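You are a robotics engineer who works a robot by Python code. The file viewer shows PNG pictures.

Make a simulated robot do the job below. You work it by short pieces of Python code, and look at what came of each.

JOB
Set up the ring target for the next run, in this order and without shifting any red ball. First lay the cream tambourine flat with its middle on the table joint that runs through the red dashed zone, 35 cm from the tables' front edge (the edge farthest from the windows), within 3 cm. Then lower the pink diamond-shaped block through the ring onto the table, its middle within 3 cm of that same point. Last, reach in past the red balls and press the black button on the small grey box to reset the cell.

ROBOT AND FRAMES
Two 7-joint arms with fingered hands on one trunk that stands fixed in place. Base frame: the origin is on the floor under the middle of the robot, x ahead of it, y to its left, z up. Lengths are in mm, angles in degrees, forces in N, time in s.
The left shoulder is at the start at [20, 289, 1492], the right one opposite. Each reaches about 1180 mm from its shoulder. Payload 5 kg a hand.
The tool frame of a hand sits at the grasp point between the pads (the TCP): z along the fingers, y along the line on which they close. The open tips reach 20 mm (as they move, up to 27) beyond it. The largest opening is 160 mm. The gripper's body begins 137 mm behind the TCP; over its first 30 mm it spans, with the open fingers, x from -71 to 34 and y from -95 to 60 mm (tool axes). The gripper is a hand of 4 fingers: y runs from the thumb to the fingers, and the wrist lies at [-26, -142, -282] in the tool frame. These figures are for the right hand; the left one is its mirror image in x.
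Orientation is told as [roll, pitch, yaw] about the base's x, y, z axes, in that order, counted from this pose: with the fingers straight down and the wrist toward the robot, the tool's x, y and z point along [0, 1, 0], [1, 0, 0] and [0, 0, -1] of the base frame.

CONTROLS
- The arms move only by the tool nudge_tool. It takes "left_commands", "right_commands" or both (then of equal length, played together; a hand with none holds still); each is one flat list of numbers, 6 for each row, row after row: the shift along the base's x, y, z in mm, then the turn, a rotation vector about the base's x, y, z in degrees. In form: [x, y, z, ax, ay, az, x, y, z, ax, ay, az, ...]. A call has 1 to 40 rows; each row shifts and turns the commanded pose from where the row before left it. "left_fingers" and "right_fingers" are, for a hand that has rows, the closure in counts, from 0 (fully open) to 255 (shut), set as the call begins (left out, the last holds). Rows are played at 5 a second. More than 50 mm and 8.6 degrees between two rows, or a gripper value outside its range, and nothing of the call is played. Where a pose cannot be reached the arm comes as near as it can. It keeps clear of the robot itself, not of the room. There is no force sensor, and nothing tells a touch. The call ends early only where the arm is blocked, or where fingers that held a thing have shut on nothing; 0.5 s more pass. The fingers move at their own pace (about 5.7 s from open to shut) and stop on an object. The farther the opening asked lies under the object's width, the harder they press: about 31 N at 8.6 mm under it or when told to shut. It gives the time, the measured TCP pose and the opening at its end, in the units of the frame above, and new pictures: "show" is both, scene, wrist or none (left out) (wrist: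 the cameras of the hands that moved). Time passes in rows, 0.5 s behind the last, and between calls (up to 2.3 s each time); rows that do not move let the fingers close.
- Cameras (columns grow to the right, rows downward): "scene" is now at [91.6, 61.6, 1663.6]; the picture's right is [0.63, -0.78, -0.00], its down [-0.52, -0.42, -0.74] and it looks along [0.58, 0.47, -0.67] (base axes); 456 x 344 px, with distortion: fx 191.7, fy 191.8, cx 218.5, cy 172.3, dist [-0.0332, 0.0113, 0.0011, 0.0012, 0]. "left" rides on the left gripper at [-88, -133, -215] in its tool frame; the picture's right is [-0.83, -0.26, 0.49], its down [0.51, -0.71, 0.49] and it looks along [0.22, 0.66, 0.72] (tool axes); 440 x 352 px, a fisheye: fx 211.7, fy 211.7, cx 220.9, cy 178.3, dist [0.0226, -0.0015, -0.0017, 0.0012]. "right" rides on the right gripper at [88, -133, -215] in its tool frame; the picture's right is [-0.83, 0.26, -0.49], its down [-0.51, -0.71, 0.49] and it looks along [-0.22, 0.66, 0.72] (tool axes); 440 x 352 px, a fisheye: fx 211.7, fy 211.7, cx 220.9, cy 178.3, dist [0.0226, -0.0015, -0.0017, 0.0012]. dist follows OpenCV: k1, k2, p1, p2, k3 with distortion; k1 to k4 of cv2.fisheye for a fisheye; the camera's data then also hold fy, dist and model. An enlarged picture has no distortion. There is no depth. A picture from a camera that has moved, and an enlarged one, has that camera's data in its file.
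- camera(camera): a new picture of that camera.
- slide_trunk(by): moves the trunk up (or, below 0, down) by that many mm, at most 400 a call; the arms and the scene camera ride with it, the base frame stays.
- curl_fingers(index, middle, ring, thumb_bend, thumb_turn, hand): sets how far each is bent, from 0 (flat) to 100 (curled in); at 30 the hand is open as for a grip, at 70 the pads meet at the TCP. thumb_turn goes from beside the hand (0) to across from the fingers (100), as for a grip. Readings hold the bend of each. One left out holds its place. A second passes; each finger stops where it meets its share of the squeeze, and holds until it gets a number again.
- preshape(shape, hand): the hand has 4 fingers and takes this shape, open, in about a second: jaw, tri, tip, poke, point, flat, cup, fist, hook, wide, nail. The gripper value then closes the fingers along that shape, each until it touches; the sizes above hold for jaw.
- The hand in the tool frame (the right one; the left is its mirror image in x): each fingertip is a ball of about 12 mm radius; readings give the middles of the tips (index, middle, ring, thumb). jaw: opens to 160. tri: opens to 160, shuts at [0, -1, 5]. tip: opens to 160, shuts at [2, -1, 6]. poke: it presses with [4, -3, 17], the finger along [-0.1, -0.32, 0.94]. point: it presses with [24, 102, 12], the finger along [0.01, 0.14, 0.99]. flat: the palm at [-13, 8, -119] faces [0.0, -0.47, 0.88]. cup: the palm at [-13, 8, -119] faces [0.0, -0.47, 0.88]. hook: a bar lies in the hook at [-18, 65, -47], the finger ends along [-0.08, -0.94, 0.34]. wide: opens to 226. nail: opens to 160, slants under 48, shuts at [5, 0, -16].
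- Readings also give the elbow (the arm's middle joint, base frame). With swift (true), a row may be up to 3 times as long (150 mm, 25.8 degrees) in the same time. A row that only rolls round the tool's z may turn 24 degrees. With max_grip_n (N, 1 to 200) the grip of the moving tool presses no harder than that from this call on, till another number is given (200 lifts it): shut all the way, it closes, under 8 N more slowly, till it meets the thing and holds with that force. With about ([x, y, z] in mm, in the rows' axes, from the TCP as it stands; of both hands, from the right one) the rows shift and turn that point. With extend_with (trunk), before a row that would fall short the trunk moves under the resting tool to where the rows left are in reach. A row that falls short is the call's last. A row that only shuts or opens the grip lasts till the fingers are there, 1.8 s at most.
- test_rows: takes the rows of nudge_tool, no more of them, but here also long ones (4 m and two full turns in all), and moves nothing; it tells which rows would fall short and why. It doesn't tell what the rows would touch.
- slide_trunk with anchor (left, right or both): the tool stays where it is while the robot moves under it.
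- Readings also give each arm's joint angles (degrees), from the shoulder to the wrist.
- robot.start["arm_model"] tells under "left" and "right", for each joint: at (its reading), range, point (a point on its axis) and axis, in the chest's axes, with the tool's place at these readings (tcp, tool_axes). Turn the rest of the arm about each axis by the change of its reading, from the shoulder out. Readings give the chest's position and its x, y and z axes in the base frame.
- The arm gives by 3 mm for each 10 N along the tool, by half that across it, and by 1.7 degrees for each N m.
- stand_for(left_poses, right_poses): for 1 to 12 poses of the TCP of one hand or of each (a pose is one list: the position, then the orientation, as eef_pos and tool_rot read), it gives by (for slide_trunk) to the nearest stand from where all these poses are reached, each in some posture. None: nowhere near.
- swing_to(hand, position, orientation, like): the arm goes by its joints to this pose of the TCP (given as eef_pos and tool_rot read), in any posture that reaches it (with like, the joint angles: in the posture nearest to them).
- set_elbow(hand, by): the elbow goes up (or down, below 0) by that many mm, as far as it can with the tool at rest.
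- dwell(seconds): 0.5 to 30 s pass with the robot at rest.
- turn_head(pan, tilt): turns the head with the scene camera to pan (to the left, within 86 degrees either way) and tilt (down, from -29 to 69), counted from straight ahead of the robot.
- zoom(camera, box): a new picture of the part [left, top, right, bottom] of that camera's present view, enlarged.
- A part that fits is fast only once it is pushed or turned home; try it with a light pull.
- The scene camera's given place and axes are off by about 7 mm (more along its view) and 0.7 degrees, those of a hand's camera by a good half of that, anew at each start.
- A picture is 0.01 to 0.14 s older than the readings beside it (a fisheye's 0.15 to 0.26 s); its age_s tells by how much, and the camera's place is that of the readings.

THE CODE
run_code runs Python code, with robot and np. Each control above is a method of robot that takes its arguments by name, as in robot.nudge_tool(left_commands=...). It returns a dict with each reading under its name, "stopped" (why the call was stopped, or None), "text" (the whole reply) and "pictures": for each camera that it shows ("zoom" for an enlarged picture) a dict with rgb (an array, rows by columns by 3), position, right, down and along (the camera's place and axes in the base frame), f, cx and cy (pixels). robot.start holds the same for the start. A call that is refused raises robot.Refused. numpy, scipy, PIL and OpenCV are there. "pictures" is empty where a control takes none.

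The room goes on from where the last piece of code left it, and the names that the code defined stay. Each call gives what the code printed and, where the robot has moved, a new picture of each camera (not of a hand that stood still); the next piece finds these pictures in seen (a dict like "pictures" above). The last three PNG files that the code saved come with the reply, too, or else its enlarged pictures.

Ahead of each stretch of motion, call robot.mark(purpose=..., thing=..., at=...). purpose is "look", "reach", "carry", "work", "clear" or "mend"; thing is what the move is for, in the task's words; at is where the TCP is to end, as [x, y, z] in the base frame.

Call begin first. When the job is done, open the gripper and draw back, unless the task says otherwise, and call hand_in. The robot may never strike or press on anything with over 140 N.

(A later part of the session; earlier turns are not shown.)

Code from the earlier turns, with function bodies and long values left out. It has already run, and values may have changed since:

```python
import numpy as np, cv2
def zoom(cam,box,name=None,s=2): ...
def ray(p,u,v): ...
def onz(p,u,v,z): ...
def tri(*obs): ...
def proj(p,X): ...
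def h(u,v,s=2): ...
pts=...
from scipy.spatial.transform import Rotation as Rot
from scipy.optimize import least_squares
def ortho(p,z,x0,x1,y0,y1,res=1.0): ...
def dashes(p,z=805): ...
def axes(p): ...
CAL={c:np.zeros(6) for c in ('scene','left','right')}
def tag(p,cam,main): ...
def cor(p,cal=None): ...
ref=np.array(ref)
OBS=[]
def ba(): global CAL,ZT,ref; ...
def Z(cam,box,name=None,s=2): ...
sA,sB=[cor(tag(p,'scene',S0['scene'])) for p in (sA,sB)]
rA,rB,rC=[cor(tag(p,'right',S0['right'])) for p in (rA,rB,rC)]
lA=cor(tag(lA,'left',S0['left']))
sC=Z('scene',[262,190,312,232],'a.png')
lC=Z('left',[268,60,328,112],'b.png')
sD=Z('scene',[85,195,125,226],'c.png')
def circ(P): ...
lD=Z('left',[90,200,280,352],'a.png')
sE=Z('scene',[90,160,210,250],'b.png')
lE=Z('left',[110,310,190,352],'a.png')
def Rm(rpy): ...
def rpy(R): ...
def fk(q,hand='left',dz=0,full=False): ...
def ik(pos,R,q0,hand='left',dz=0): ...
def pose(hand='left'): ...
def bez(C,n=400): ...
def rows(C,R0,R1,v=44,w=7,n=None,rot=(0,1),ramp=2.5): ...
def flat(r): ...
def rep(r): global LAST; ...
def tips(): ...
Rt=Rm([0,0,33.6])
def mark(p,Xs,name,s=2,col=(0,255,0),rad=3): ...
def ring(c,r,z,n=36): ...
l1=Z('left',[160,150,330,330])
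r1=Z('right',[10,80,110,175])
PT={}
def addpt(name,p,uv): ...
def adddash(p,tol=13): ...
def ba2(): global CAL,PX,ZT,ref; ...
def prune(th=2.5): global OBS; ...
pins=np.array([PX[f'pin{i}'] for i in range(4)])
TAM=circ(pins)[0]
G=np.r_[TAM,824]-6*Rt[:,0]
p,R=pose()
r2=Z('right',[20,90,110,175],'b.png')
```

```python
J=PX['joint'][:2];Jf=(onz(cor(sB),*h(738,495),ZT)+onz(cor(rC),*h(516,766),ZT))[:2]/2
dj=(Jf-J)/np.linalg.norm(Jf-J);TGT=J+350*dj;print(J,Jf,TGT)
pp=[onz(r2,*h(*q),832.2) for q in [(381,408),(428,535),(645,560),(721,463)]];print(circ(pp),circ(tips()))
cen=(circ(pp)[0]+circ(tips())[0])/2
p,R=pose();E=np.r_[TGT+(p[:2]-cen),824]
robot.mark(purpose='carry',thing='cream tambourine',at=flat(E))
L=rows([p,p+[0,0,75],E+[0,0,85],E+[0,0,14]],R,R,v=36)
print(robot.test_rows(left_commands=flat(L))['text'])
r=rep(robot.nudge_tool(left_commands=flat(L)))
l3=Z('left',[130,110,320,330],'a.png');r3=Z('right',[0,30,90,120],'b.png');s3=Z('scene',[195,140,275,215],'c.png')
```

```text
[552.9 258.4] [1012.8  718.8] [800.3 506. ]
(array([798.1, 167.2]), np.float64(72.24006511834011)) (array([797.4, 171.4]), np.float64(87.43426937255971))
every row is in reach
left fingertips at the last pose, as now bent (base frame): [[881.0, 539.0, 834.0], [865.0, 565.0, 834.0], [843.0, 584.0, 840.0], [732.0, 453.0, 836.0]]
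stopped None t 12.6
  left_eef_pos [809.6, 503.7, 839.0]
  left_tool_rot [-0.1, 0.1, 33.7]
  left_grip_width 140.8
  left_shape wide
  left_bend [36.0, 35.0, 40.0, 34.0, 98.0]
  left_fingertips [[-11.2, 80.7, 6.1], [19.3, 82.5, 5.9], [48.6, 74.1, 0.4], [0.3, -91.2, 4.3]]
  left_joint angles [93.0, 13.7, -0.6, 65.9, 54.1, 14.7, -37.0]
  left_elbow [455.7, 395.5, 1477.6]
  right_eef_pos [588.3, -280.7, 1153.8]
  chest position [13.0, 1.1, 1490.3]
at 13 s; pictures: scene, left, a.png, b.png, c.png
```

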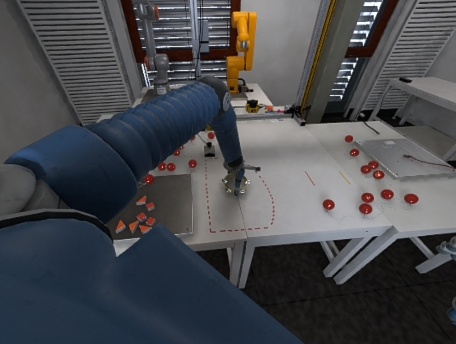

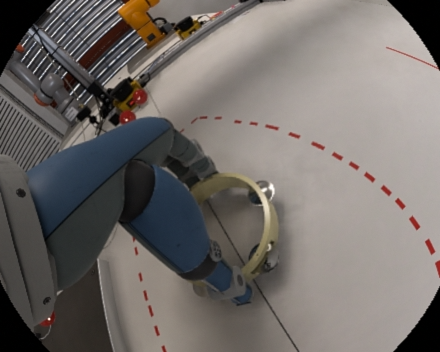

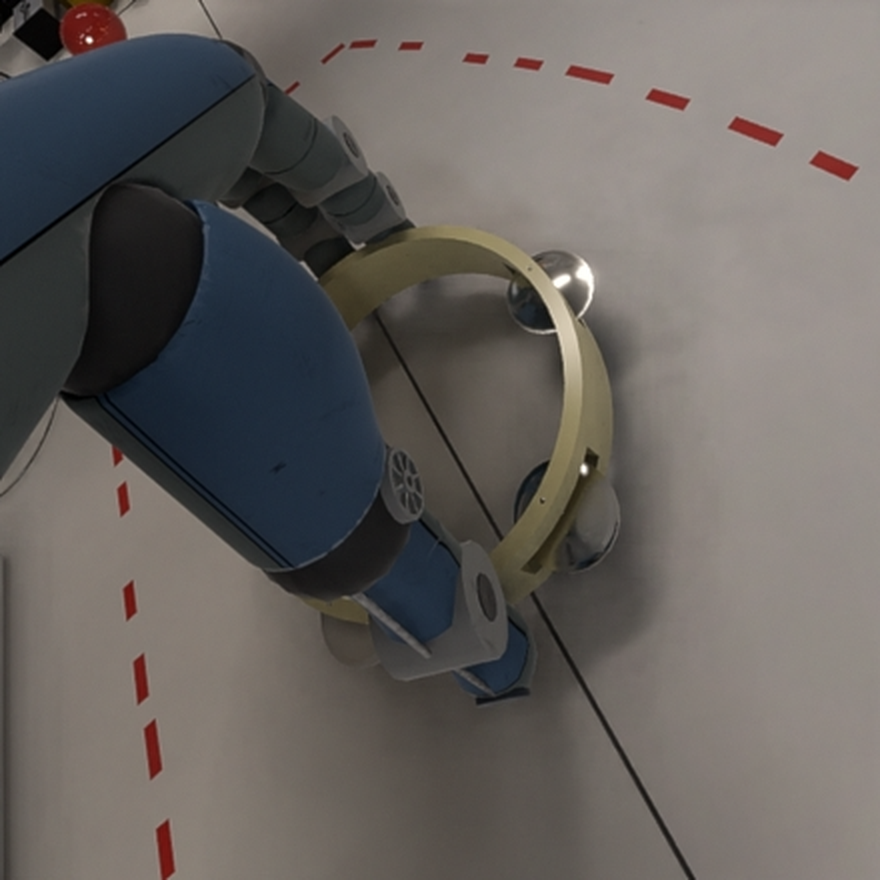

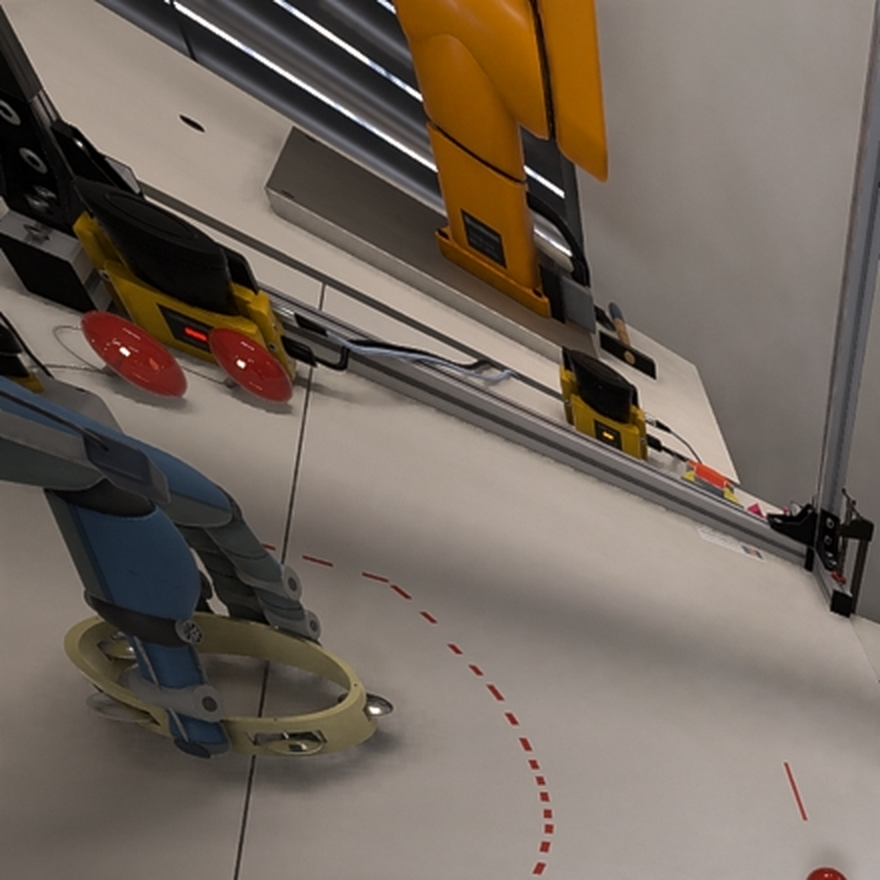

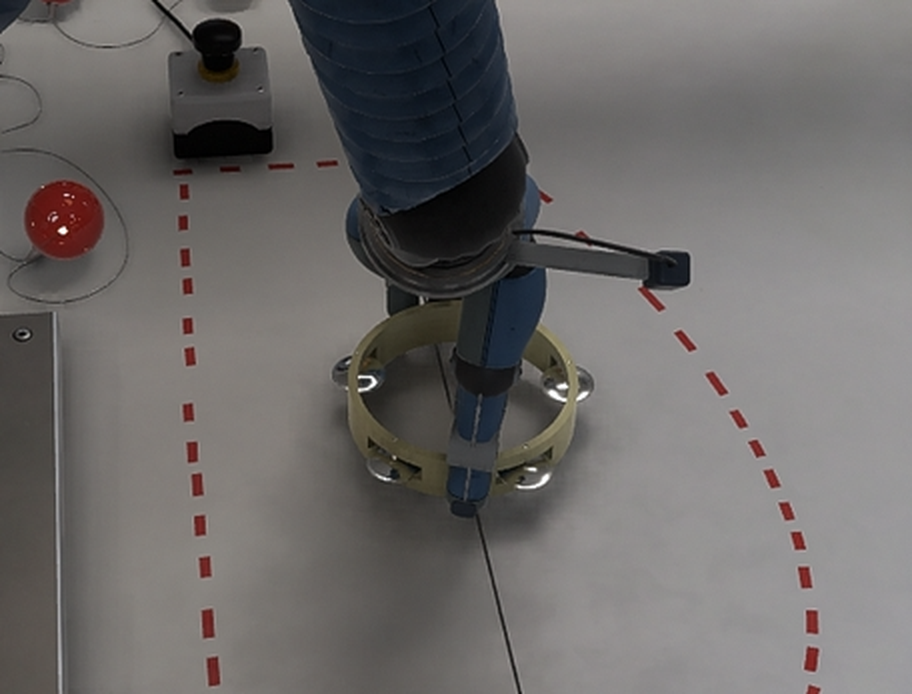

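```python
adddash(l3,6);adddash(Z('left',[270,100,440,290]),6)
p,R=pose()
r=rep(robot.nudge_tool(left_commands=flat(rows([p,E+[0,0,-0.7]],R,R,v=7,ramp=1.5))))
robot.mark(purpose='clear',thing='cream tambourine',at=flat(E+[0,0,100]))
r=rep(robot.nudge_tool(left_commands=[0]*6,left_fingers=52))
s4=Z('scene',[85,160,200,245],'a.png');s5=Z('scene',[210,165,262,205],'b.png')
sD2=Z('scene',[85,195,125,226],'c.png')
prune(6);ba2()
for z in (845,850,855):
    B=np.array([onz(cor(sD),*h(*q),z) for q in [(378,237),(391,332),(251,489),(239,388)]]);print(B.mean(0))
```

```text
3 [4.2 2. ]; 9 [3.9 1.4]; 0 [4.2 2.6]; 11 [3.4 0.7]; 13 [3.1 0.2]; 15 [ 2.7 -0.5]; 17 [ 2.5 -0.7]; 19 [ 2.3 -1.3]; 21 [ 2.  -1.2]; 16 [-2.  -0.6]; 18 [0.2 0.7]; 20 [-0.1  0.1]; 22 [-0.4 -0.4]; 23 [-0.5 -0.6]; 
9 [4.8 2. ]; 11 [4.2 1.3]; 13 [3.9 1. ]; 15 [3.4 0.2]; 17 [ 3.1 -0.1]; 19 [ 2.8 -1. ]; 21 [ 2.4 -0.9]; 25 [ 1.8 -1.2]; 26 [ 1.6 -1.4]; 27 [ 1.3 -1.6]; 28 [ 1.1 -1.7]; 30 [ 0.7 -2. ]; 16 [-1.2  0.4]; 18 [0.3 1.7]; 20 [-0.  1.]; 22 [-0.4  0.4]; 23 [-0.5  0.1]; 24 [-0.6 -0.3]; 29 [-0.8 -0.7]; 31 [-1.  -1.1]; 32 [-1.  -1.4]; 33 [-1.  -1.6]; 
stopped None t 13.7
  left_eef_pos [809.4, 503.0, 826.8]
  left_tool_rot [0.0, 0.2, 33.8]
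  left_grip_width 147.7
  left_shape wide
  left_bend [36.0, 35.0, 40.0, 33.0, 98.0]
  left_fingertips [[-9.8, 79.7, 6.7], [19.2, 82.3, 5.9], [48.6, 74.1, 0.4], [0.5, -91.1, 3.3]]
  left_joint angles [91.3, 13.5, -0.5, 64.3, 54.4, 14.5, -36.8]
  left_elbow [455.4, 391.7, 1466.1]
  right_eef_pos [588.2, -280.8, 1153.8]
  chest position [13.0, 1.1, 1490.3]
stopped None t 16.3
  left_eef_pos [807.7, 500.9, 824.2]
  left_tool_rot [-0.1, 0.0, 33.8]
  left_grip_width 180.1
  left_shape wide
  left_bend [28.0, 27.0, 26.0, 12.0, 97.0]
  left_fingertips [[-10.9, 102.0, -0.7], [20.1, 102.1, 1.5], [47.7, 102.8, -4.7], [-0.2, -103.9, -2.5]]
  left_joint angles [91.2, 13.9, 0.3, 64.6, 52.9, 15.3, -36.1]
  left_elbow [455.5, 394.0, 1467.8]
  right_eef_pos [588.2, -280.8, 1153.7]
  chest position [12.9, 1.1, 1490.3]
[0.2 0.3 0.2 0.2 0.3 0.2 0.2 0.1 0.1 0.2 0.1 0.1 0.1 0.1 0.2 0.3 0.2 0.1
 0.2 0.4 0.2 0.  0.3 0.2 0.3 0.1 0.2 0.1 0.2 0.  0.2 0.1 0.2 0.  0.2 0.2
 0.2 0.2 0.2 0.2 0.3 0.4 0.4 0.2 0.3 0.4 0.4 0.1 0.6 0.6 0.6 0.6 0.6 0.5
 0.5 0.7 1.  0.8 0.6 0.7 0.7 0.8 0.8 0.9 0.9 1.1 1.  1.2 0.2 0.1 0.1 0.
 0.1 0.2 0.3 0.4 0.3 0.8 1.  1.  1.1 1.2 2.  1.3 1.9 2.2 1.3 2.3 2.  1.9
 1.4 1.8 1.8 2.1 2.1 0.3 0.2 0.6 0.9 0.9 0.9 1.  1.  1.2 0.9 0.9 0.9 1.2
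 1.4 1.2 1.2 1.2 1.2 1.3 1.3 1.5 1.  1.  1.1 1.1 1.1 1.3 0.9 0.9 0.9 0.9
 1.  0.9 1.5 1.1 1.5 1.2 1.3 1.2 1.2 1.3 1.4 1.5 1.5 1.5 1.5 1.5 1.5 1.4
 1.3 1.4 1.3 1.3 1.3 1.3 1.4 1.4 1.3 1.9 2.2 1.3 1.3 1.4 1.4 1.3 1.1 1.3
 1.2 1.2 1.2 0.6 0.1 0.2 0.1 0.1 0.1 0.1 0.3 0.2 0.2 0.2 0.1 0.2 0.  0.2
 0.  0.2 0.  0.1 0.  0.  0.1 0.2 0.2 0.2 0.1 0.2 0.1 0.1 0.1 0.1 0.2 0.1
 5.3 5.4 5.1 5.5 5.6 5.8 6.  7.2 6.4 4.4 1.1 0.4 1.4 2.  6.6 6.8 6.7 6.7
 6.8 7.6 6.9 6.1 6.2 6.4 6.3 6.9 2.7 2.5 1.7 1.1 1.4 1.9 2.8 4.1 4.9 5.1]
{'scene': [-5.11, -3.61, 3.14, 0.01, -0.03, 0.15], 'left': [0.21, 0.57, -3.24, -0.01, 0.05, -0.0], 'right': [0.85, -0.55, 8.69, 0.23, 0.09, 0.07]} ZT 798.9205847831716 2.3474485082216945 0.32791427635528814
[[-0.07, -0.05, 0.03, 0.0, -0.01, -0.0], [0.38, 0.42, 0.31, 0.05, 0.03, -0.05], [0.11, -0.09, -0.12, 0.0, 0.0, -0.08], [-0.02, -0.3, -1.06, 0.06, -0.04, 0.0], [-0.31, -0.48, -0.1, -0.03, -0.02, 0.06], [-0.06, -0.05, 0.01, -0.0, 0.0, 0.0], [-0.07, 0.46, 1.07, -0.06, 0.04, 0.08]]
{'pin0': array([779.2, 240.3, 832.6]), 'pin1': array([729.7, 173.4, 833. ]), 'pin2': array([775.4, 104.1, 833.3]), 'pin3': array([856.5, 123.6, 833. ]), 'hole': array([231.5, 912.3, 826.8]), 'screw': array([395. , 505.2, 831.1]), 'bs0': array([917.9, 854.5, 858.4]), 'bs1': array([963.4, 810.9, 857.8]), 'bs2': array([997.7, 845.5, 858.7]), 'joint': array([554. , 259. , 798.5])}
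[165.1 944.1 845. ]
[164.6 938.7 850. ]
[164.2 933.4 855. ]
at 16 s; pictures: scene, left, a.png, b.png, c.png
```

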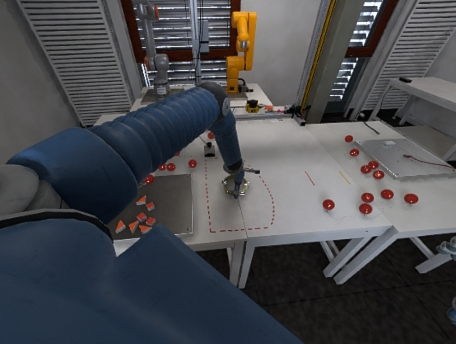

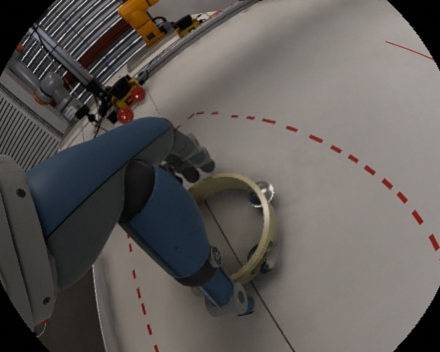

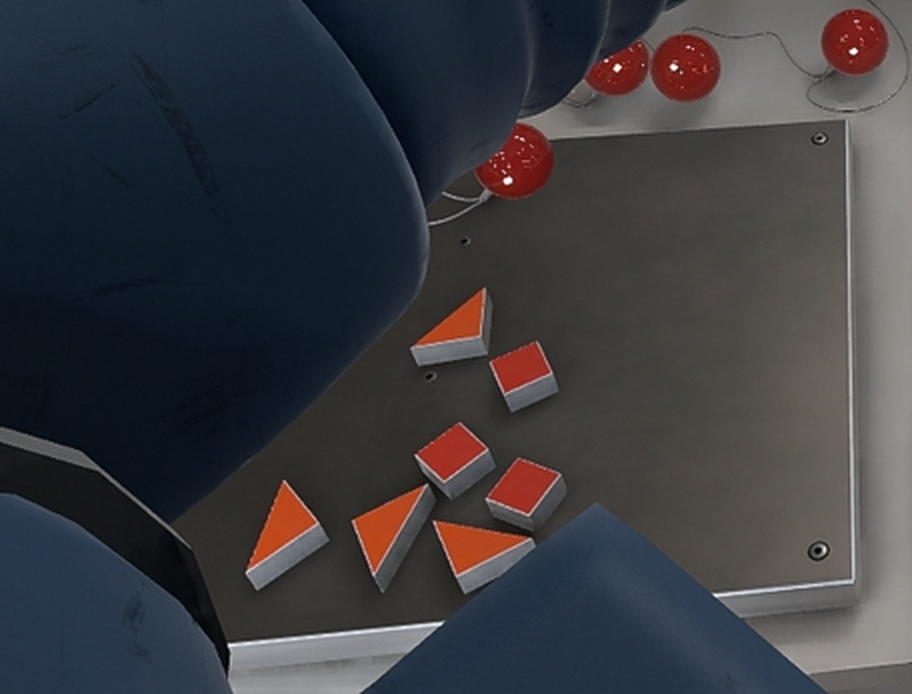

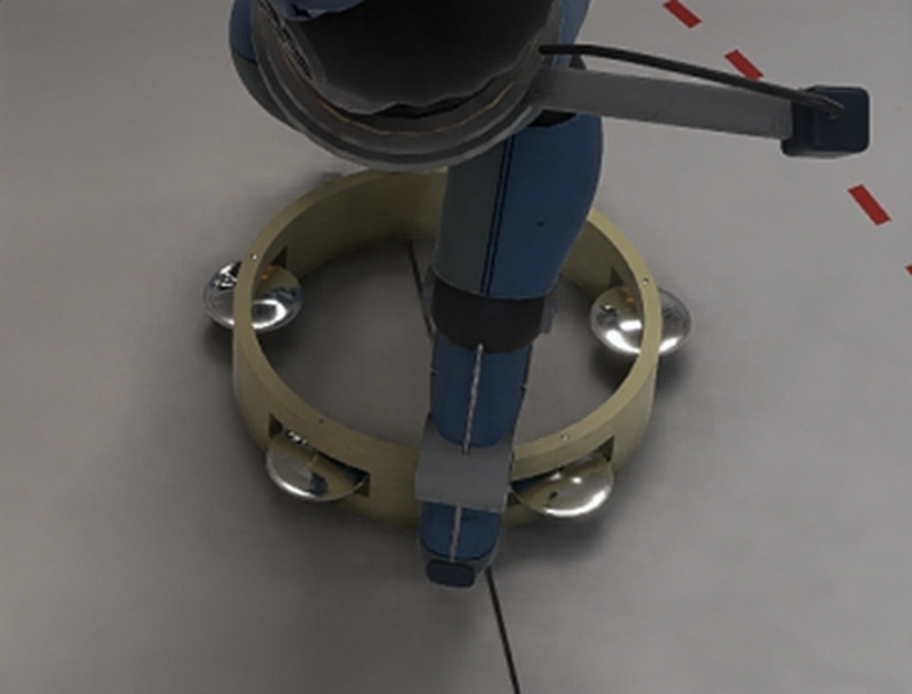

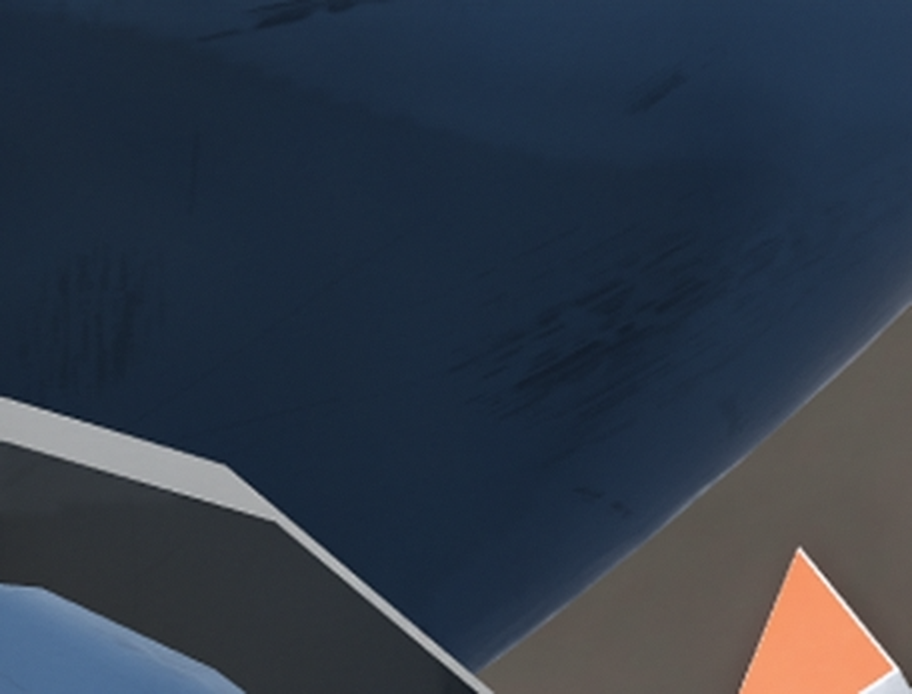

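```python
pp=np.array([onz(cor(s5),*h(*q),ZT+34) for q in [(254,257),(321,421),(565,437),(646,280)]]);RC=circ(pp)[0];print('ring',circ(pp),np.degrees(np.arctan2(pp[:,1]-RC[1],pp[:,0]-RC[0])))
print('ball on plate',onz(cor(s4),*h(515,160),858))
BL=np.array([165,939.]);Rb=Rm([0,0,113.3])
p,R=pose();H=np.r_[BL,935]
robot.mark(purpose='reach',thing='pink diamond-shaped block',at=[165,939,848])
L=rows([p,p+[0,0,130],p+[-20,10,260],H+[130,-110,130],H],R,Rb,v=46,rot=(.1,.95))
print(np.cumsum(L,0)[:,:3]+p)
t=robot.test_rows(left_commands=flat(L))['text'];print(t)
if t.startswith('every'):
    r=rep(robot.nudge_tool(left_commands=flat(L)))
    r=rep(robot.preshape(shape='tip',hand='left'))
    l4=Z('left',[170,170,310,310],'a.png');s6=Z('scene',[210,165,262,205],'b.png')
```

```text
ring (array([801. , 504.9]), np.float64(72.31092569752502)) [ 108.5  178.3 -111.9  -41.5]
ball on plate [480.  923.3 858. ]
[[ 807.6  501.   837. ]
 [ 805.8  502.   867.9]
 [ 795.7  508.3  911.7]
 [ 774.1  521.9  949.2]
 [ 743.9  541.2  977.2]
 [ 709.5  563.5  997.1]
 [ 673.1  587.1 1010.9]
 [ 635.8  611.5 1020.5]
 [ 598.   636.3 1026.9]
 [ 560.1  661.4 1030.6]
 [ 522.2  686.6 1032.1]
 [ 484.3  712.  1031.6]
 [ 446.5  737.4 1029.4]
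 [ 408.9  762.9 1025.4]
 [ 371.6  788.5 1019.7]
 [ 334.6  814.  1012.2]
 [ 298.1  839.6 1002.8]
 [ 262.2  865.2  991. ]
 [ 227.3  890.6  976.4]
 [ 194.   915.7  958. ]
 [ 173.   932.4  942.4]
 [ 165.   939.   935. ]]
every row is in reach
left fingertips at the last pose, as now bent (base frame): [[134.0, 1038.0, 936.0], [106.0, 1026.0, 934.0], [80.0, 1016.0, 940.0], [205.0, 846.0, 938.0]]
stopped None t 22.1
  left_eef_pos [164.3, 939.7, 934.8]
  left_tool_rot [0.0, -0.1, 113.1]
  left_grip_width 180.1
  left_shape wide
  left_bend [27.0, 27.0, 26.0, 12.0, 97.0]
  left_fingertips [[-10.9, 102.0, -0.7], [20.1, 102.1, 1.5], [47.7, 102.8, -4.7], [-0.2, -103.9, -2.5]]
  left_joint angles [136.3, 60.1, -45.8, 101.5, 51.3, 28.1, -8.7]
  left_elbow [177.0, 688.7, 1623.1]
  right_eef_pos [588.9, -280.3, 1153.2]
  chest position [7.3, 5.3, 1490.8]
stopped None t 23.0
  left_eef_pos [164.5, 939.6, 935.1]
  left_tool_rot [0.0, 0.0, 113.2]
  left_grip_width 152.0
  left_shape tip
  left_bend [30.0, 90.0, 92.0, 33.0, 97.0]
  left_fingertips [[-1.3, 91.7, 3.6], [16.2, -3.6, -64.3], [45.0, -10.9, -79.1], [-0.1, -92.2, 3.4]]
  left_joint angles [136.3, 60.0, -45.8, 101.4, 51.5, 28.0, -8.9]
  left_elbow [174.4, 689.1, 1620.5]
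  right_eef_pos [588.8, -280.4, 1153.2]
  chest position [7.3, 5.2, 1490.8]
at 24 s; pictures: scene, left, a.png, b.png
```

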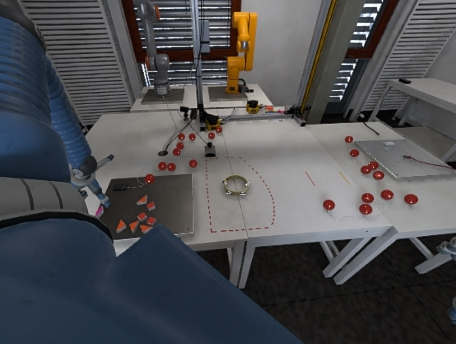

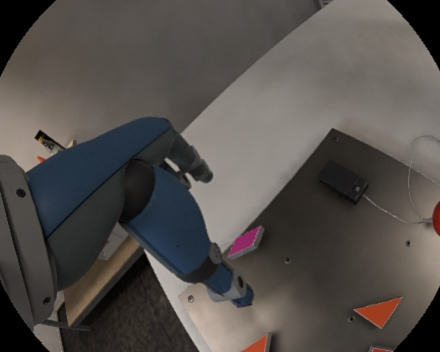

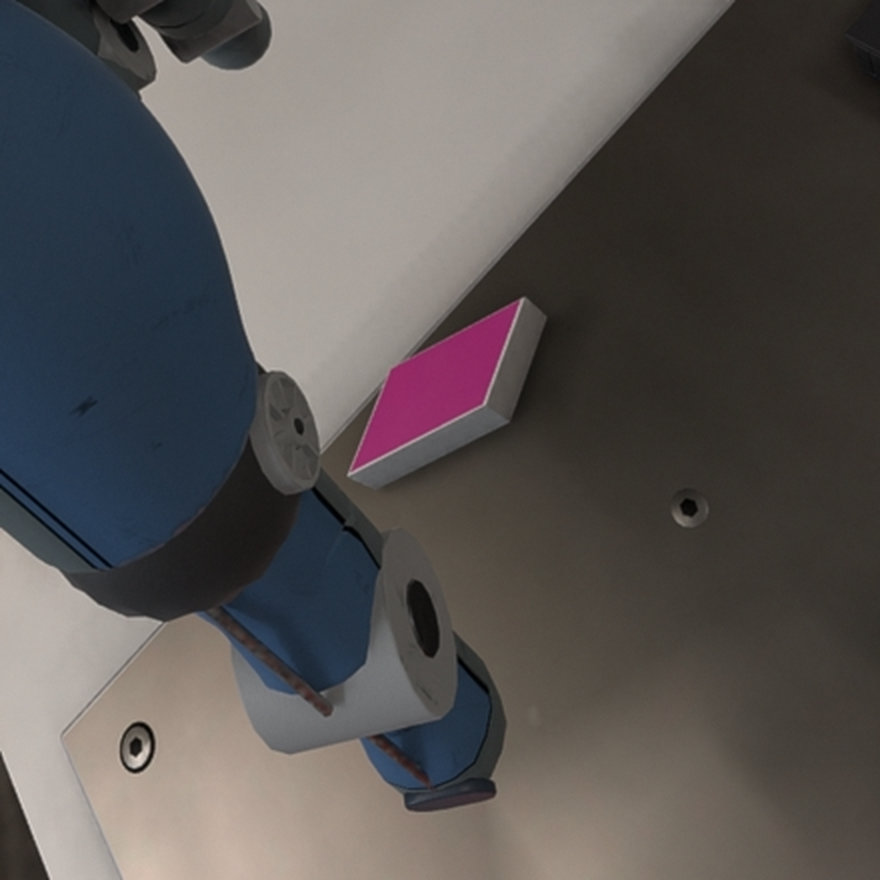

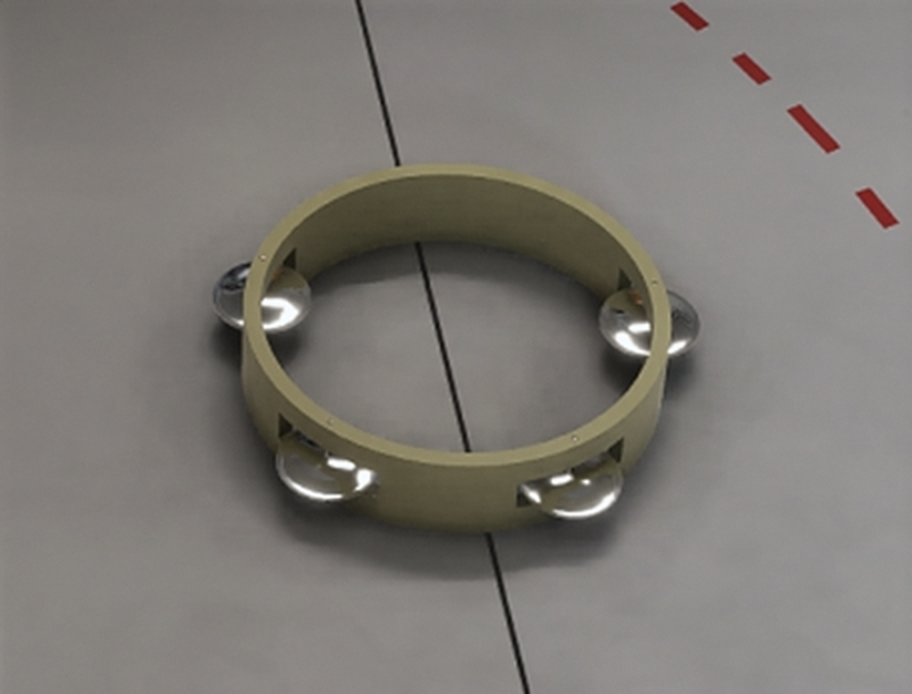

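```python
addpt('hole',l4,(689,508))
for i,(a,b) in enumerate([((378,236),(525,297)),((392,332),(487,405)),((250,490),(347,475)),((238,388),(388,371))]):
    addpt(f'b{i}',sD,a);addpt(f'b{i}',l4,b)
addpt('b0',lE,(186,798));addpt('b1',lE,(259,836))
addpt('bb0',sD,(411,285));addpt('bb0',l4,(547,316));addpt('bb0',lE,(250,771))
addpt('bb1',sD,(426,378));addpt('bb1',l4,(510,420));addpt('bb1',lE,(324,807))
adddash(Z('scene',[198,148,280,245]),4)
ba2()
B=np.array([PX[f'b{i}'] for i in range(4)]);print(B.mean(0),[np.linalg.norm(B[i]-B[i-1]).round(1) for i in range(4)],[np.degrees(np.arctan2(*(B[i]-B[i-1])[1::-1])).round(1) for i in range(4)])
B2=np.array([onz(cor(l4),*h(*q),B[:,2].mean()) for q in [(525,297),(487,405),(347,475),(388,371)]]);print(B2.mean(0),[np.degrees(np.arctan2(*(B2[i]-B2[i-1])[1::-1])).round(1) for i in range(4)])
sBall1=Z('scene',[135,110,245,195],'a.png');s7=Z('scene',[70,165,140,230],'b.png')
```

```text
0 [0.7 0.2]; 2 [0.6 0.7]; 1 [0.7 0.7]; 3 [0.4 0.3]; 5 [0.8 0.4]; 4 [0.6 0.4]; 7 [0.6 1.1]; 6 [0.8 0.6]; 8 [0.9 1. ]; 9 [0.4 0.2]; 10 [0.6 0.8]; 11 [0.4 0.2]; 12 [0.5 0.8]; 13 [0.3 0.2]; 14 [0.2 0.5]; 15 [0.3 0. ]; 16 [1.5 1.3]; 17 [0.3 0.3]; 18 [0.1 0.2]; 19 [ 0.6 -0. ]; 20 [0.1 0.3]; 21 [0.5 0.5]; 22 [0.1 0.4]; 25 [-0.   0.3]; 26 [0.1 0.4]; 23 [0.1 0.2]; 27 [0.  0.3]; 24 [0.  0.1]; 28 [0.  0.3]; 29 [ 0. -0.]; 30 [0.  0.2]; 31 [0.2 0.2]; 32 [0.3 0.3]; 33 [0.2 0.2]; 34 [-0.2  0.1]; 35 [0.2 0.1]; 36 [-0. -0.]; 37 [ 0.1 -0.1]; 38 [ 0.1 -0. ]; 39 [0.1 0. ]; 41 [ 0.1 -0.1]; 40 [0.1 0. ]; 42 [ 0.1 -0. ]; 43 [ 0.2 -0. ]; 44 [-0.   0.2]; 
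{'scene': [-4.67, -3.36, 3.74, 0.0, -0.01, 0.1], 'left': [0.87, -0.08, -2.99, -0.03, 0.03, -0.04], 'right': [1.24, -0.65, 9.4, 0.26, 0.1, 0.04]} ZT 798.6002766412986 2.3471270013924928 0.3064413372016466
[[-0.05, 0.04, -0.01, 0.01, -0.01, 0.0], [0.4, 0.44, 0.3, 0.05, 0.03, -0.06], [0.18, -0.08, 0.05, 0.0, -0.0, -0.08], [0.01, -0.31, -1.08, 0.06, -0.04, 0.0], [-0.29, -0.5, -0.07, -0.03, -0.02, 0.06], [-0.02, -0.03, -0.06, 0.0, 0.0, 0.01], [-0.04, 0.64, 0.99, -0.07, 0.05, 0.08], [-0.05, -0.1, 0.12, -0.01, 0.0, -0.01], [-0.07, -0.21, -0.11, 0.01, -0.0, -0.01]]
{'pin0': array([779.9, 239.9, 832.3]), 'pin1': array([730.5, 172.8, 832.7]), 'pin2': array([776.3, 103.6, 833. ]), 'pin3': array([857.4, 123.2, 832.7]), 'hole': array([230.9, 907. , 830.5]), 'screw': array([395.6, 504.5, 830.6]), 'bs0': array([918.1, 853.8, 858.2]), 'bs1': array([963.6, 810.3, 857.6]), 'bs2': array([997.9, 844.9, 858.5]), 'joint': array([554.7, 258.4, 798.2]), 'b0': array([192.4, 961.9, 849.7]), 'b1': array([180.7, 930.9, 849.9]), 'b2': array([137.7, 911.8, 851.1]), 'b3': array([149.5, 941.6, 851.7]), 'bb0': array([192.5, 962.4, 830.1]), 'bb1': array([180.5, 931.3, 830.4])}
[165.1 936.6 850.6] [np.float64(47.5), np.float64(33.1), np.float64(47.1), np.float64(32.1)] [np.float64(25.4), np.float64(-110.6), np.float64(-156.0), np.float64(68.4)]
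[165.2 936.3 850.6] [np.float64(24.1), np.float64(-110.6), np.float64(-156.8), np.float64(68.9)]
at 27 s; pictures: a.png, b.png
```

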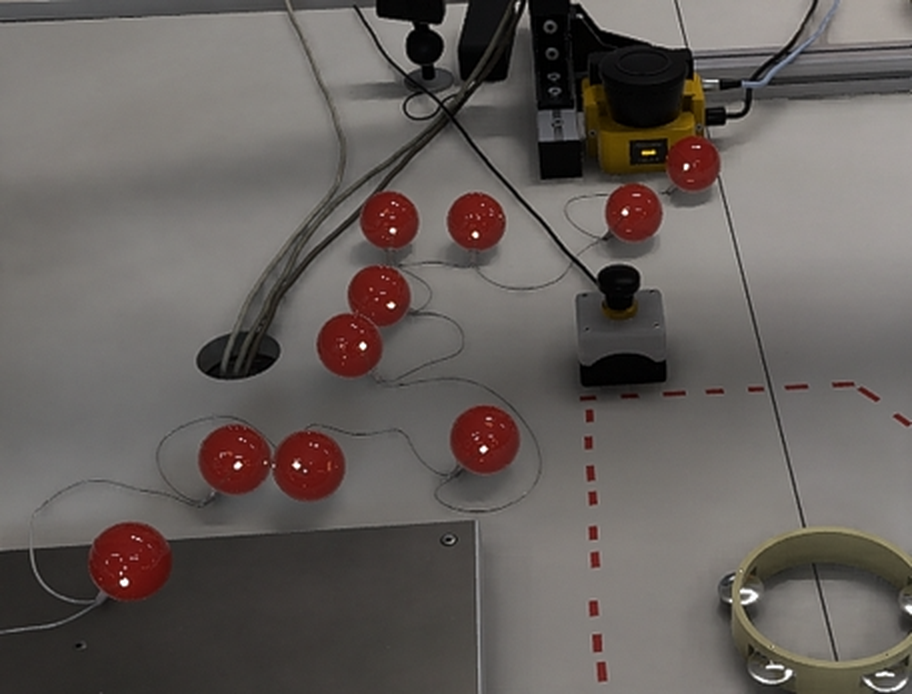

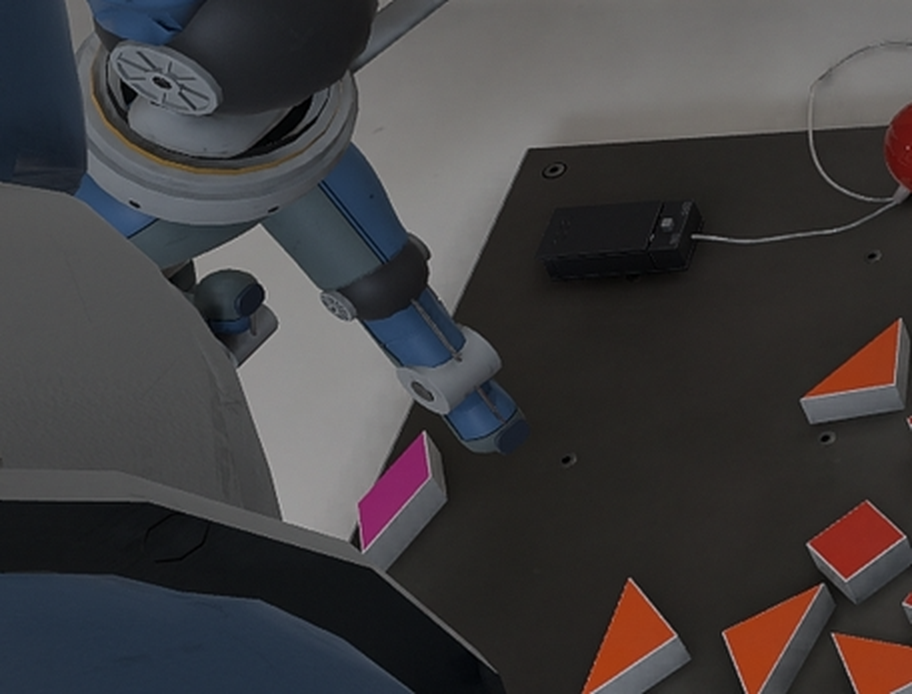

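```python
BL=np.array([165.2,936.4]);Rb=Rm([0,0,113.6])
p,R=pose();G=np.r_[BL,862]+1.0*Rb[:,0]
r=rep(robot.nudge_tool(left_commands=flat(rows([p,G+[0,0,40],G],R,Rb,n=14)),left_fingers=184,max_grip_n=12))
print(tips())
l5=Z('left',[160,150,300,290],'a.png');s8=Z('scene',[80,185,125,228],'b.png')
```

```text
stopped None t 32.0
  left_eef_pos [163.9, 936.7, 861.5]
  left_tool_rot [0.1, 0.0, 113.1]
  left_grip_width 43.7
  left_shape tip
  left_bend [58.0, 93.0, 95.0, 59.0, 100.0]
  left_fingertips [[-0.5, 33.7, 6.8], [14.9, -6.5, -74.2], [45.1, -11.2, -87.2], [0.0, -36.5, 4.8]]
  left_joint angles [127.7, 69.8, -32.8, 95.0, 50.0, 34.2, -12.3]
  left_elbow [147.0, 715.1, 1553.6]
  right_eef_pos [588.8, -280.3, 1153.3]
  chest position [7.0, 5.4, 1490.5]
[[151.1 967.9 854.7]
 [152.9 924.9 935.7]
 [127.  908.8 948.8]
 [178.2 903.1 856.7]]
at 32 s; pictures: scene, left, a.png, b.png
```

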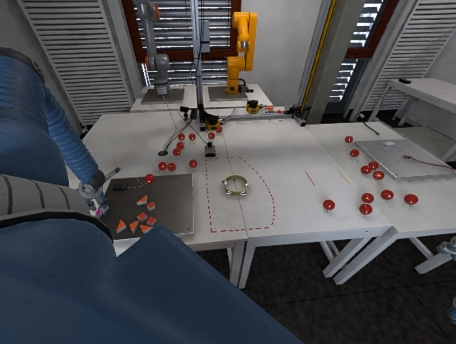

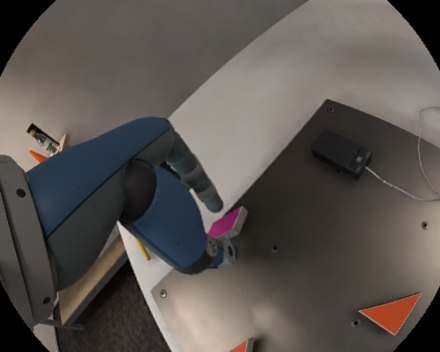

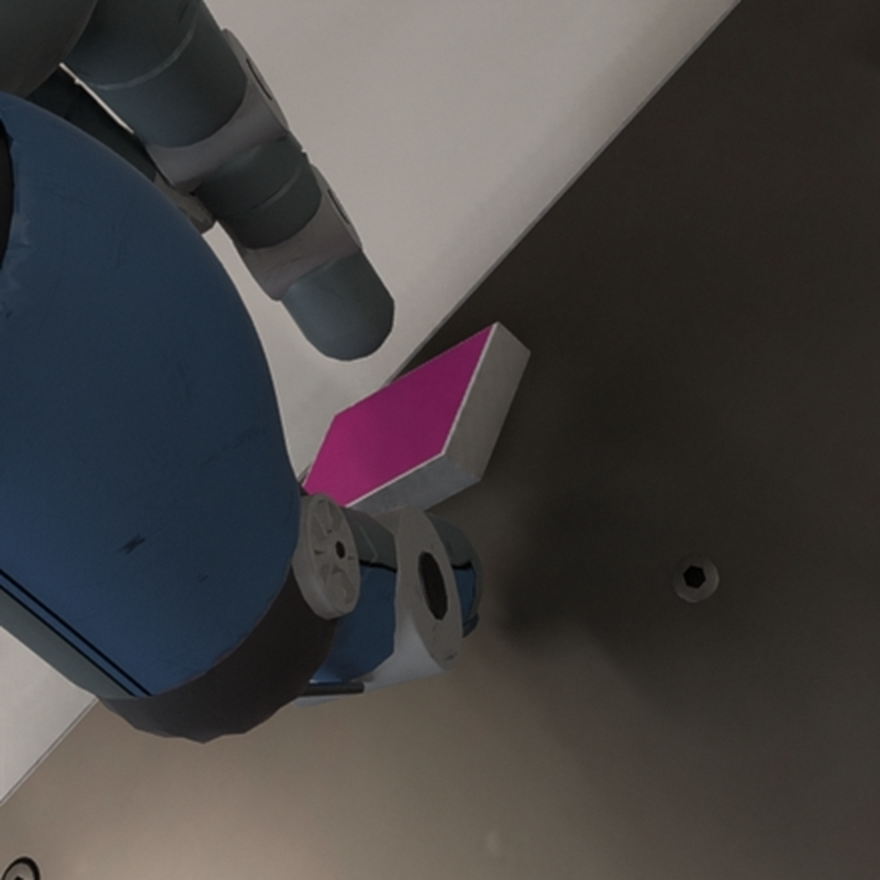

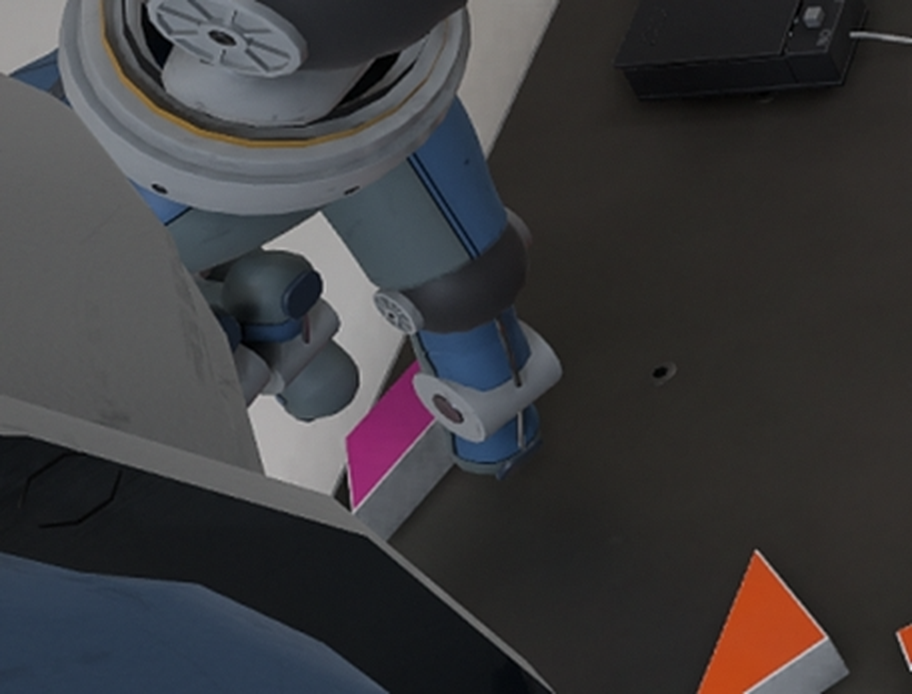

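```python
for n,uv in dict(b0=(496,322),b1=(445,455),b3=(335,415),bb0=(531,350),bb1=(481,481),hole=(695,578)).items():
    print(n,onz(l5,*h(*uv),PX[n][2])-PX[n]);addpt(n,l5,uv)
ba2()
zp=(PX['bb0'][2]+PX['bb1'][2])/2;print(zp)
BL=np.array([PX[f'b{i}'] for i in range(4)]).mean(0)[:2]
p,R=pose();G=np.r_[BL,zp+19.7]+0.4*R[:,1]+0.3*R[:,0];print(G-p)
if np.linalg.norm(G-p)<16:
    r=rep(robot.nudge_tool(left_commands=flat(rows([p,G],R,R,v=6,ramp=1.5))))
    r=rep(robot.nudge_tool(left_commands=[0]*6,left_fingers=255,max_grip_n=10))
    print(tips())
    l6=Z('left',[160,150,300,290],'a.png');s9=Z('scene',[80,185,125,228],'b.png')
```

```text
b0 [ 0.  -1.8  0. ]
b1 [ 0.5 -2.   0. ]
b3 [ 2.1 -1.2  0. ]
bb0 [ 0.5 -1.5  0. ]
bb1 [ 0.5 -2.5  0. ]
hole [ 0.3 -1.7  0. ]
{'scene': [-4.01, -3.2, 4.04, 0.0, -0.03, 0.08], 'left': [1.28, -0.53, -2.66, -0.04, 0.02, -0.06], 'right': [1.48, -0.78, 9.97, 0.27, 0.1, 0.02]} ZT 798.3631978297705 2.353367374216935 0.3392996308723914
[[-0.05, 0.05, -0.01, 0.01, -0.01, 0.0], [0.4, 0.44, 0.29, 0.05, 0.03, -0.06], [0.19, -0.05, 0.13, 0.0, -0.0, -0.08], [0.05, -0.32, -1.1, 0.06, -0.04, -0.0], [-0.27, -0.52, -0.06, -0.03, -0.02, 0.06], [-0.02, -0.04, -0.06, 0.0, 0.0, 0.01], [-0.02, 0.72, 0.92, -0.08, 0.05, 0.07], [-0.04, -0.1, 0.13, -0.01, 0.0, -0.01], [0.03, 0.33, -0.11, -0.02, 0.01, 0.01], [-0.15, -0.72, -0.01, 0.03, -0.02, -0.01]]
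{'pin0': array([780.5, 239.7, 832.1]), 'pin1': array([731. , 172.6, 832.5]), 'pin2': array([776.9, 103.4, 832.8]), 'pin3': array([858. , 123. , 832.4]), 'hole': array([231.2, 906.8, 829.9]), 'screw': array([396. , 504.1, 830.4]), 'bs0': array([918.4, 853.7, 857.9]), 'bs1': array([963.9, 810.2, 857.3]), 'bs2': array([998.2, 844.8, 858.3]), 'joint': array([555.3, 258.1, 798. ]), 'b0': array([192.5, 961.6, 849.5]), 'b1': array([181. , 930.6, 849.4]), 'b2': array([137.9, 911.7, 850.4]), 'b3': array([149.8, 942.4, 849.6]), 'bb0': array([192.7, 962.5, 829.5]), 'bb1': array([180.9, 930.7, 830. ])}
829.7748729262264
[  1.    0.1 -12. ]
stopped None t 33.2
  left_eef_pos [165.6, 936.6, 851.2]
  left_tool_rot [0.0, 0.0, 113.1]
  left_grip_width 43.7
  left_shape tip
  left_bend [58.0, 93.0, 95.0, 59.0, 100.0]
  left_fingertips [[-0.5, 33.7, 6.8], [14.9, -6.5, -74.2], [45.1, -11.2, -87.2], [0.0, -36.5, 4.8]]
  left_joint angles [125.8, 71.5, -29.9, 93.6, 50.1, 35.1, -13.6]
  left_elbow [139.7, 718.7, 1540.4]
  right_eef_pos [588.7, -280.4, 1153.3]
  chest position [6.9, 5.2, 1490.6]
stopped None t 36.1
  left_eef_pos [165.9, 937.0, 851.3]
  left_tool_rot [0.0, 0.0, 113.2]
  left_grip_width 20.6
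  left_shape tip
  left_bend [59.0, 98.0, 99.0, 70.0, 100.0]
  left_fingertips [[-0.2, 32.3, 6.5], [15.1, -5.1, -84.8], [44.4, -9.5, -96.6], [-0.7, -13.1, 3.9]]
  left_joint angles [125.8, 71.5, -29.8, 93.5, 50.1, 35.1, -13.6]
  left_elbow [137.0, 719.6, 1539.5]
  right_eef_pos [588.8, -280.3, 1153.2]
  chest position [6.8, 4.9, 1490.5]
[[153.4 966.8 844.8]
 [154.  926.4 936.1]
 [128.8 910.8 947.9]
 [171.7 925.2 847.4]]
at 36 s; pictures: scene, left, a.png, b.png
```

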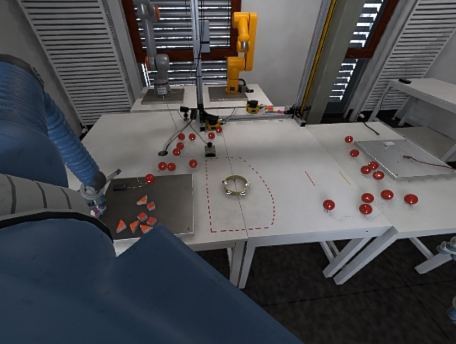

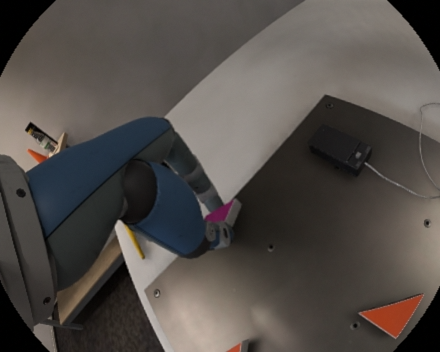

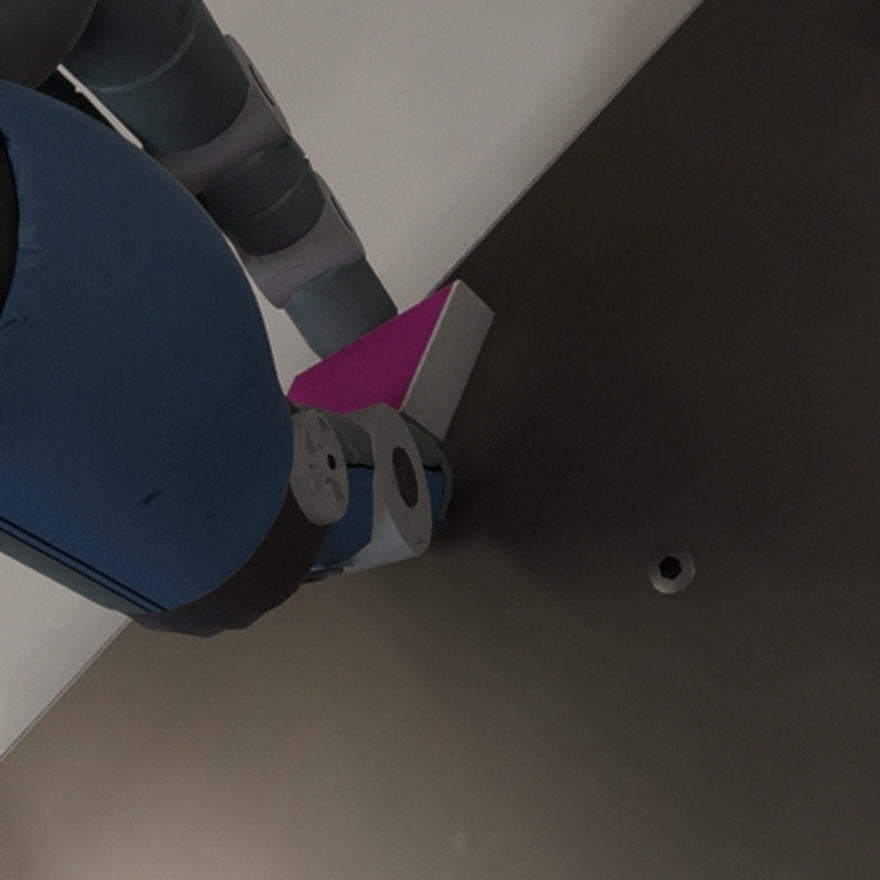

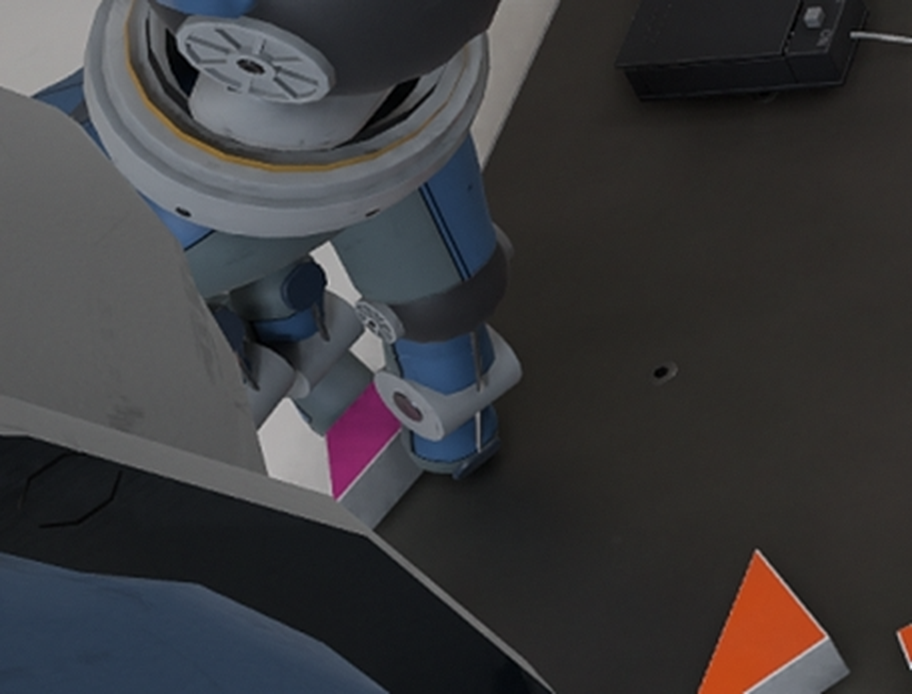

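```python
l7=Z('left',[195,185,255,245],'a.png');s10=Z('scene',[88,200,112,222],'b.png')
print(tri((cor(l6),*h(295,377)),(cor(s9),*h(326,434))))
for n,uv in dict(b0=(458,280),b1=(402,408),b3=(295,377),bb0=(495,314),bb1=(444,439)).items(): print(n,onz(cor(l6),*h(*uv),PX[n][2])-PX[n])
for n,uv in dict(b2=(334,503),b3=(326,434)).items(): print(n,onz(cor(s9),*h(*uv),PX[n][2])-PX[n])
print('plate edge',onz(l6,*h(700,3),zp),onz(l6,*h(2,760),zp))
print(r['text'])
```

```text
(array([146.4, 949. , 849.6]), [np.float64(0.030332877087848535), np.float64(0.030332877087729325)])
b0 [-3.7  6.9  0. ]
b1 [-4.2  7.9  0. ]
b3 [-3.3  6.6  0. ]
bb0 [-3.5  6.1  0. ]
bb1 [-3.1  7.   0. ]
b2 [-2.6  7.6  0. ]
b3 [-3.3  6.7 -0. ]
plate edge [ 243.8 1049.1  829.8] [ 58.9 864.  829.8]
time_s: 36.1
left_eef_pos: [165.9, 937.0, 851.3]
left_tool_rot: [0.0, 0.0, 113.2]
left_grip_width: 20.6
left_shape: tip
left_bend: [59.0, 98.0, 99.0, 70.0, 100.0]
left_fingertips: [[-0.2, 32.3, 6.5], [15.1, -5.1, -84.8], [44.4, -9.5, -96.6], [-0.7, -13.1, 3.9]]
left_joint angles: [125.8, 71.5, -29.8, 93.5, 50.1, 35.1, -13.6]
left_elbow: [137.0, 719.6, 1539.5]
right_eef_pos: [588.8, -280.3, 1153.2]
right_tool_rot: [0.0, 0.1, 0.1]
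right_grip_width: 159.5
right_shape: jaw
right_bend: [30.0, 30.0, 30.0, 30.0, 97.0]
right_fingertips: [[11.1, 91.6, 5.2], [-19.5, 92.3, 6.1], [-47.6, 92.7, 0.1], [0.4, -93.5, 2.7]]
right_joint angles: [140.0, 31.6, 15.9, 130.6, 40.4, 35.7, -62.3]
right_elbow: [292.3, -515.2, 1767.5]
left joints allow a turn about the tool's z of: [150.0, -120.0]
trunk travel left (down, up): [-494.0, 196.0]
chest position: [6.8, 4.9, 1490.5]
chest axes: [[1.0, 0.0, -0.0045], [-0.0001, 1.0, -0.0027], [0.0045, 0.0027, 1.0]]
head pan, tilt: [38.8, 41.7]
at 36 s; pictures: a.png, b.png
```

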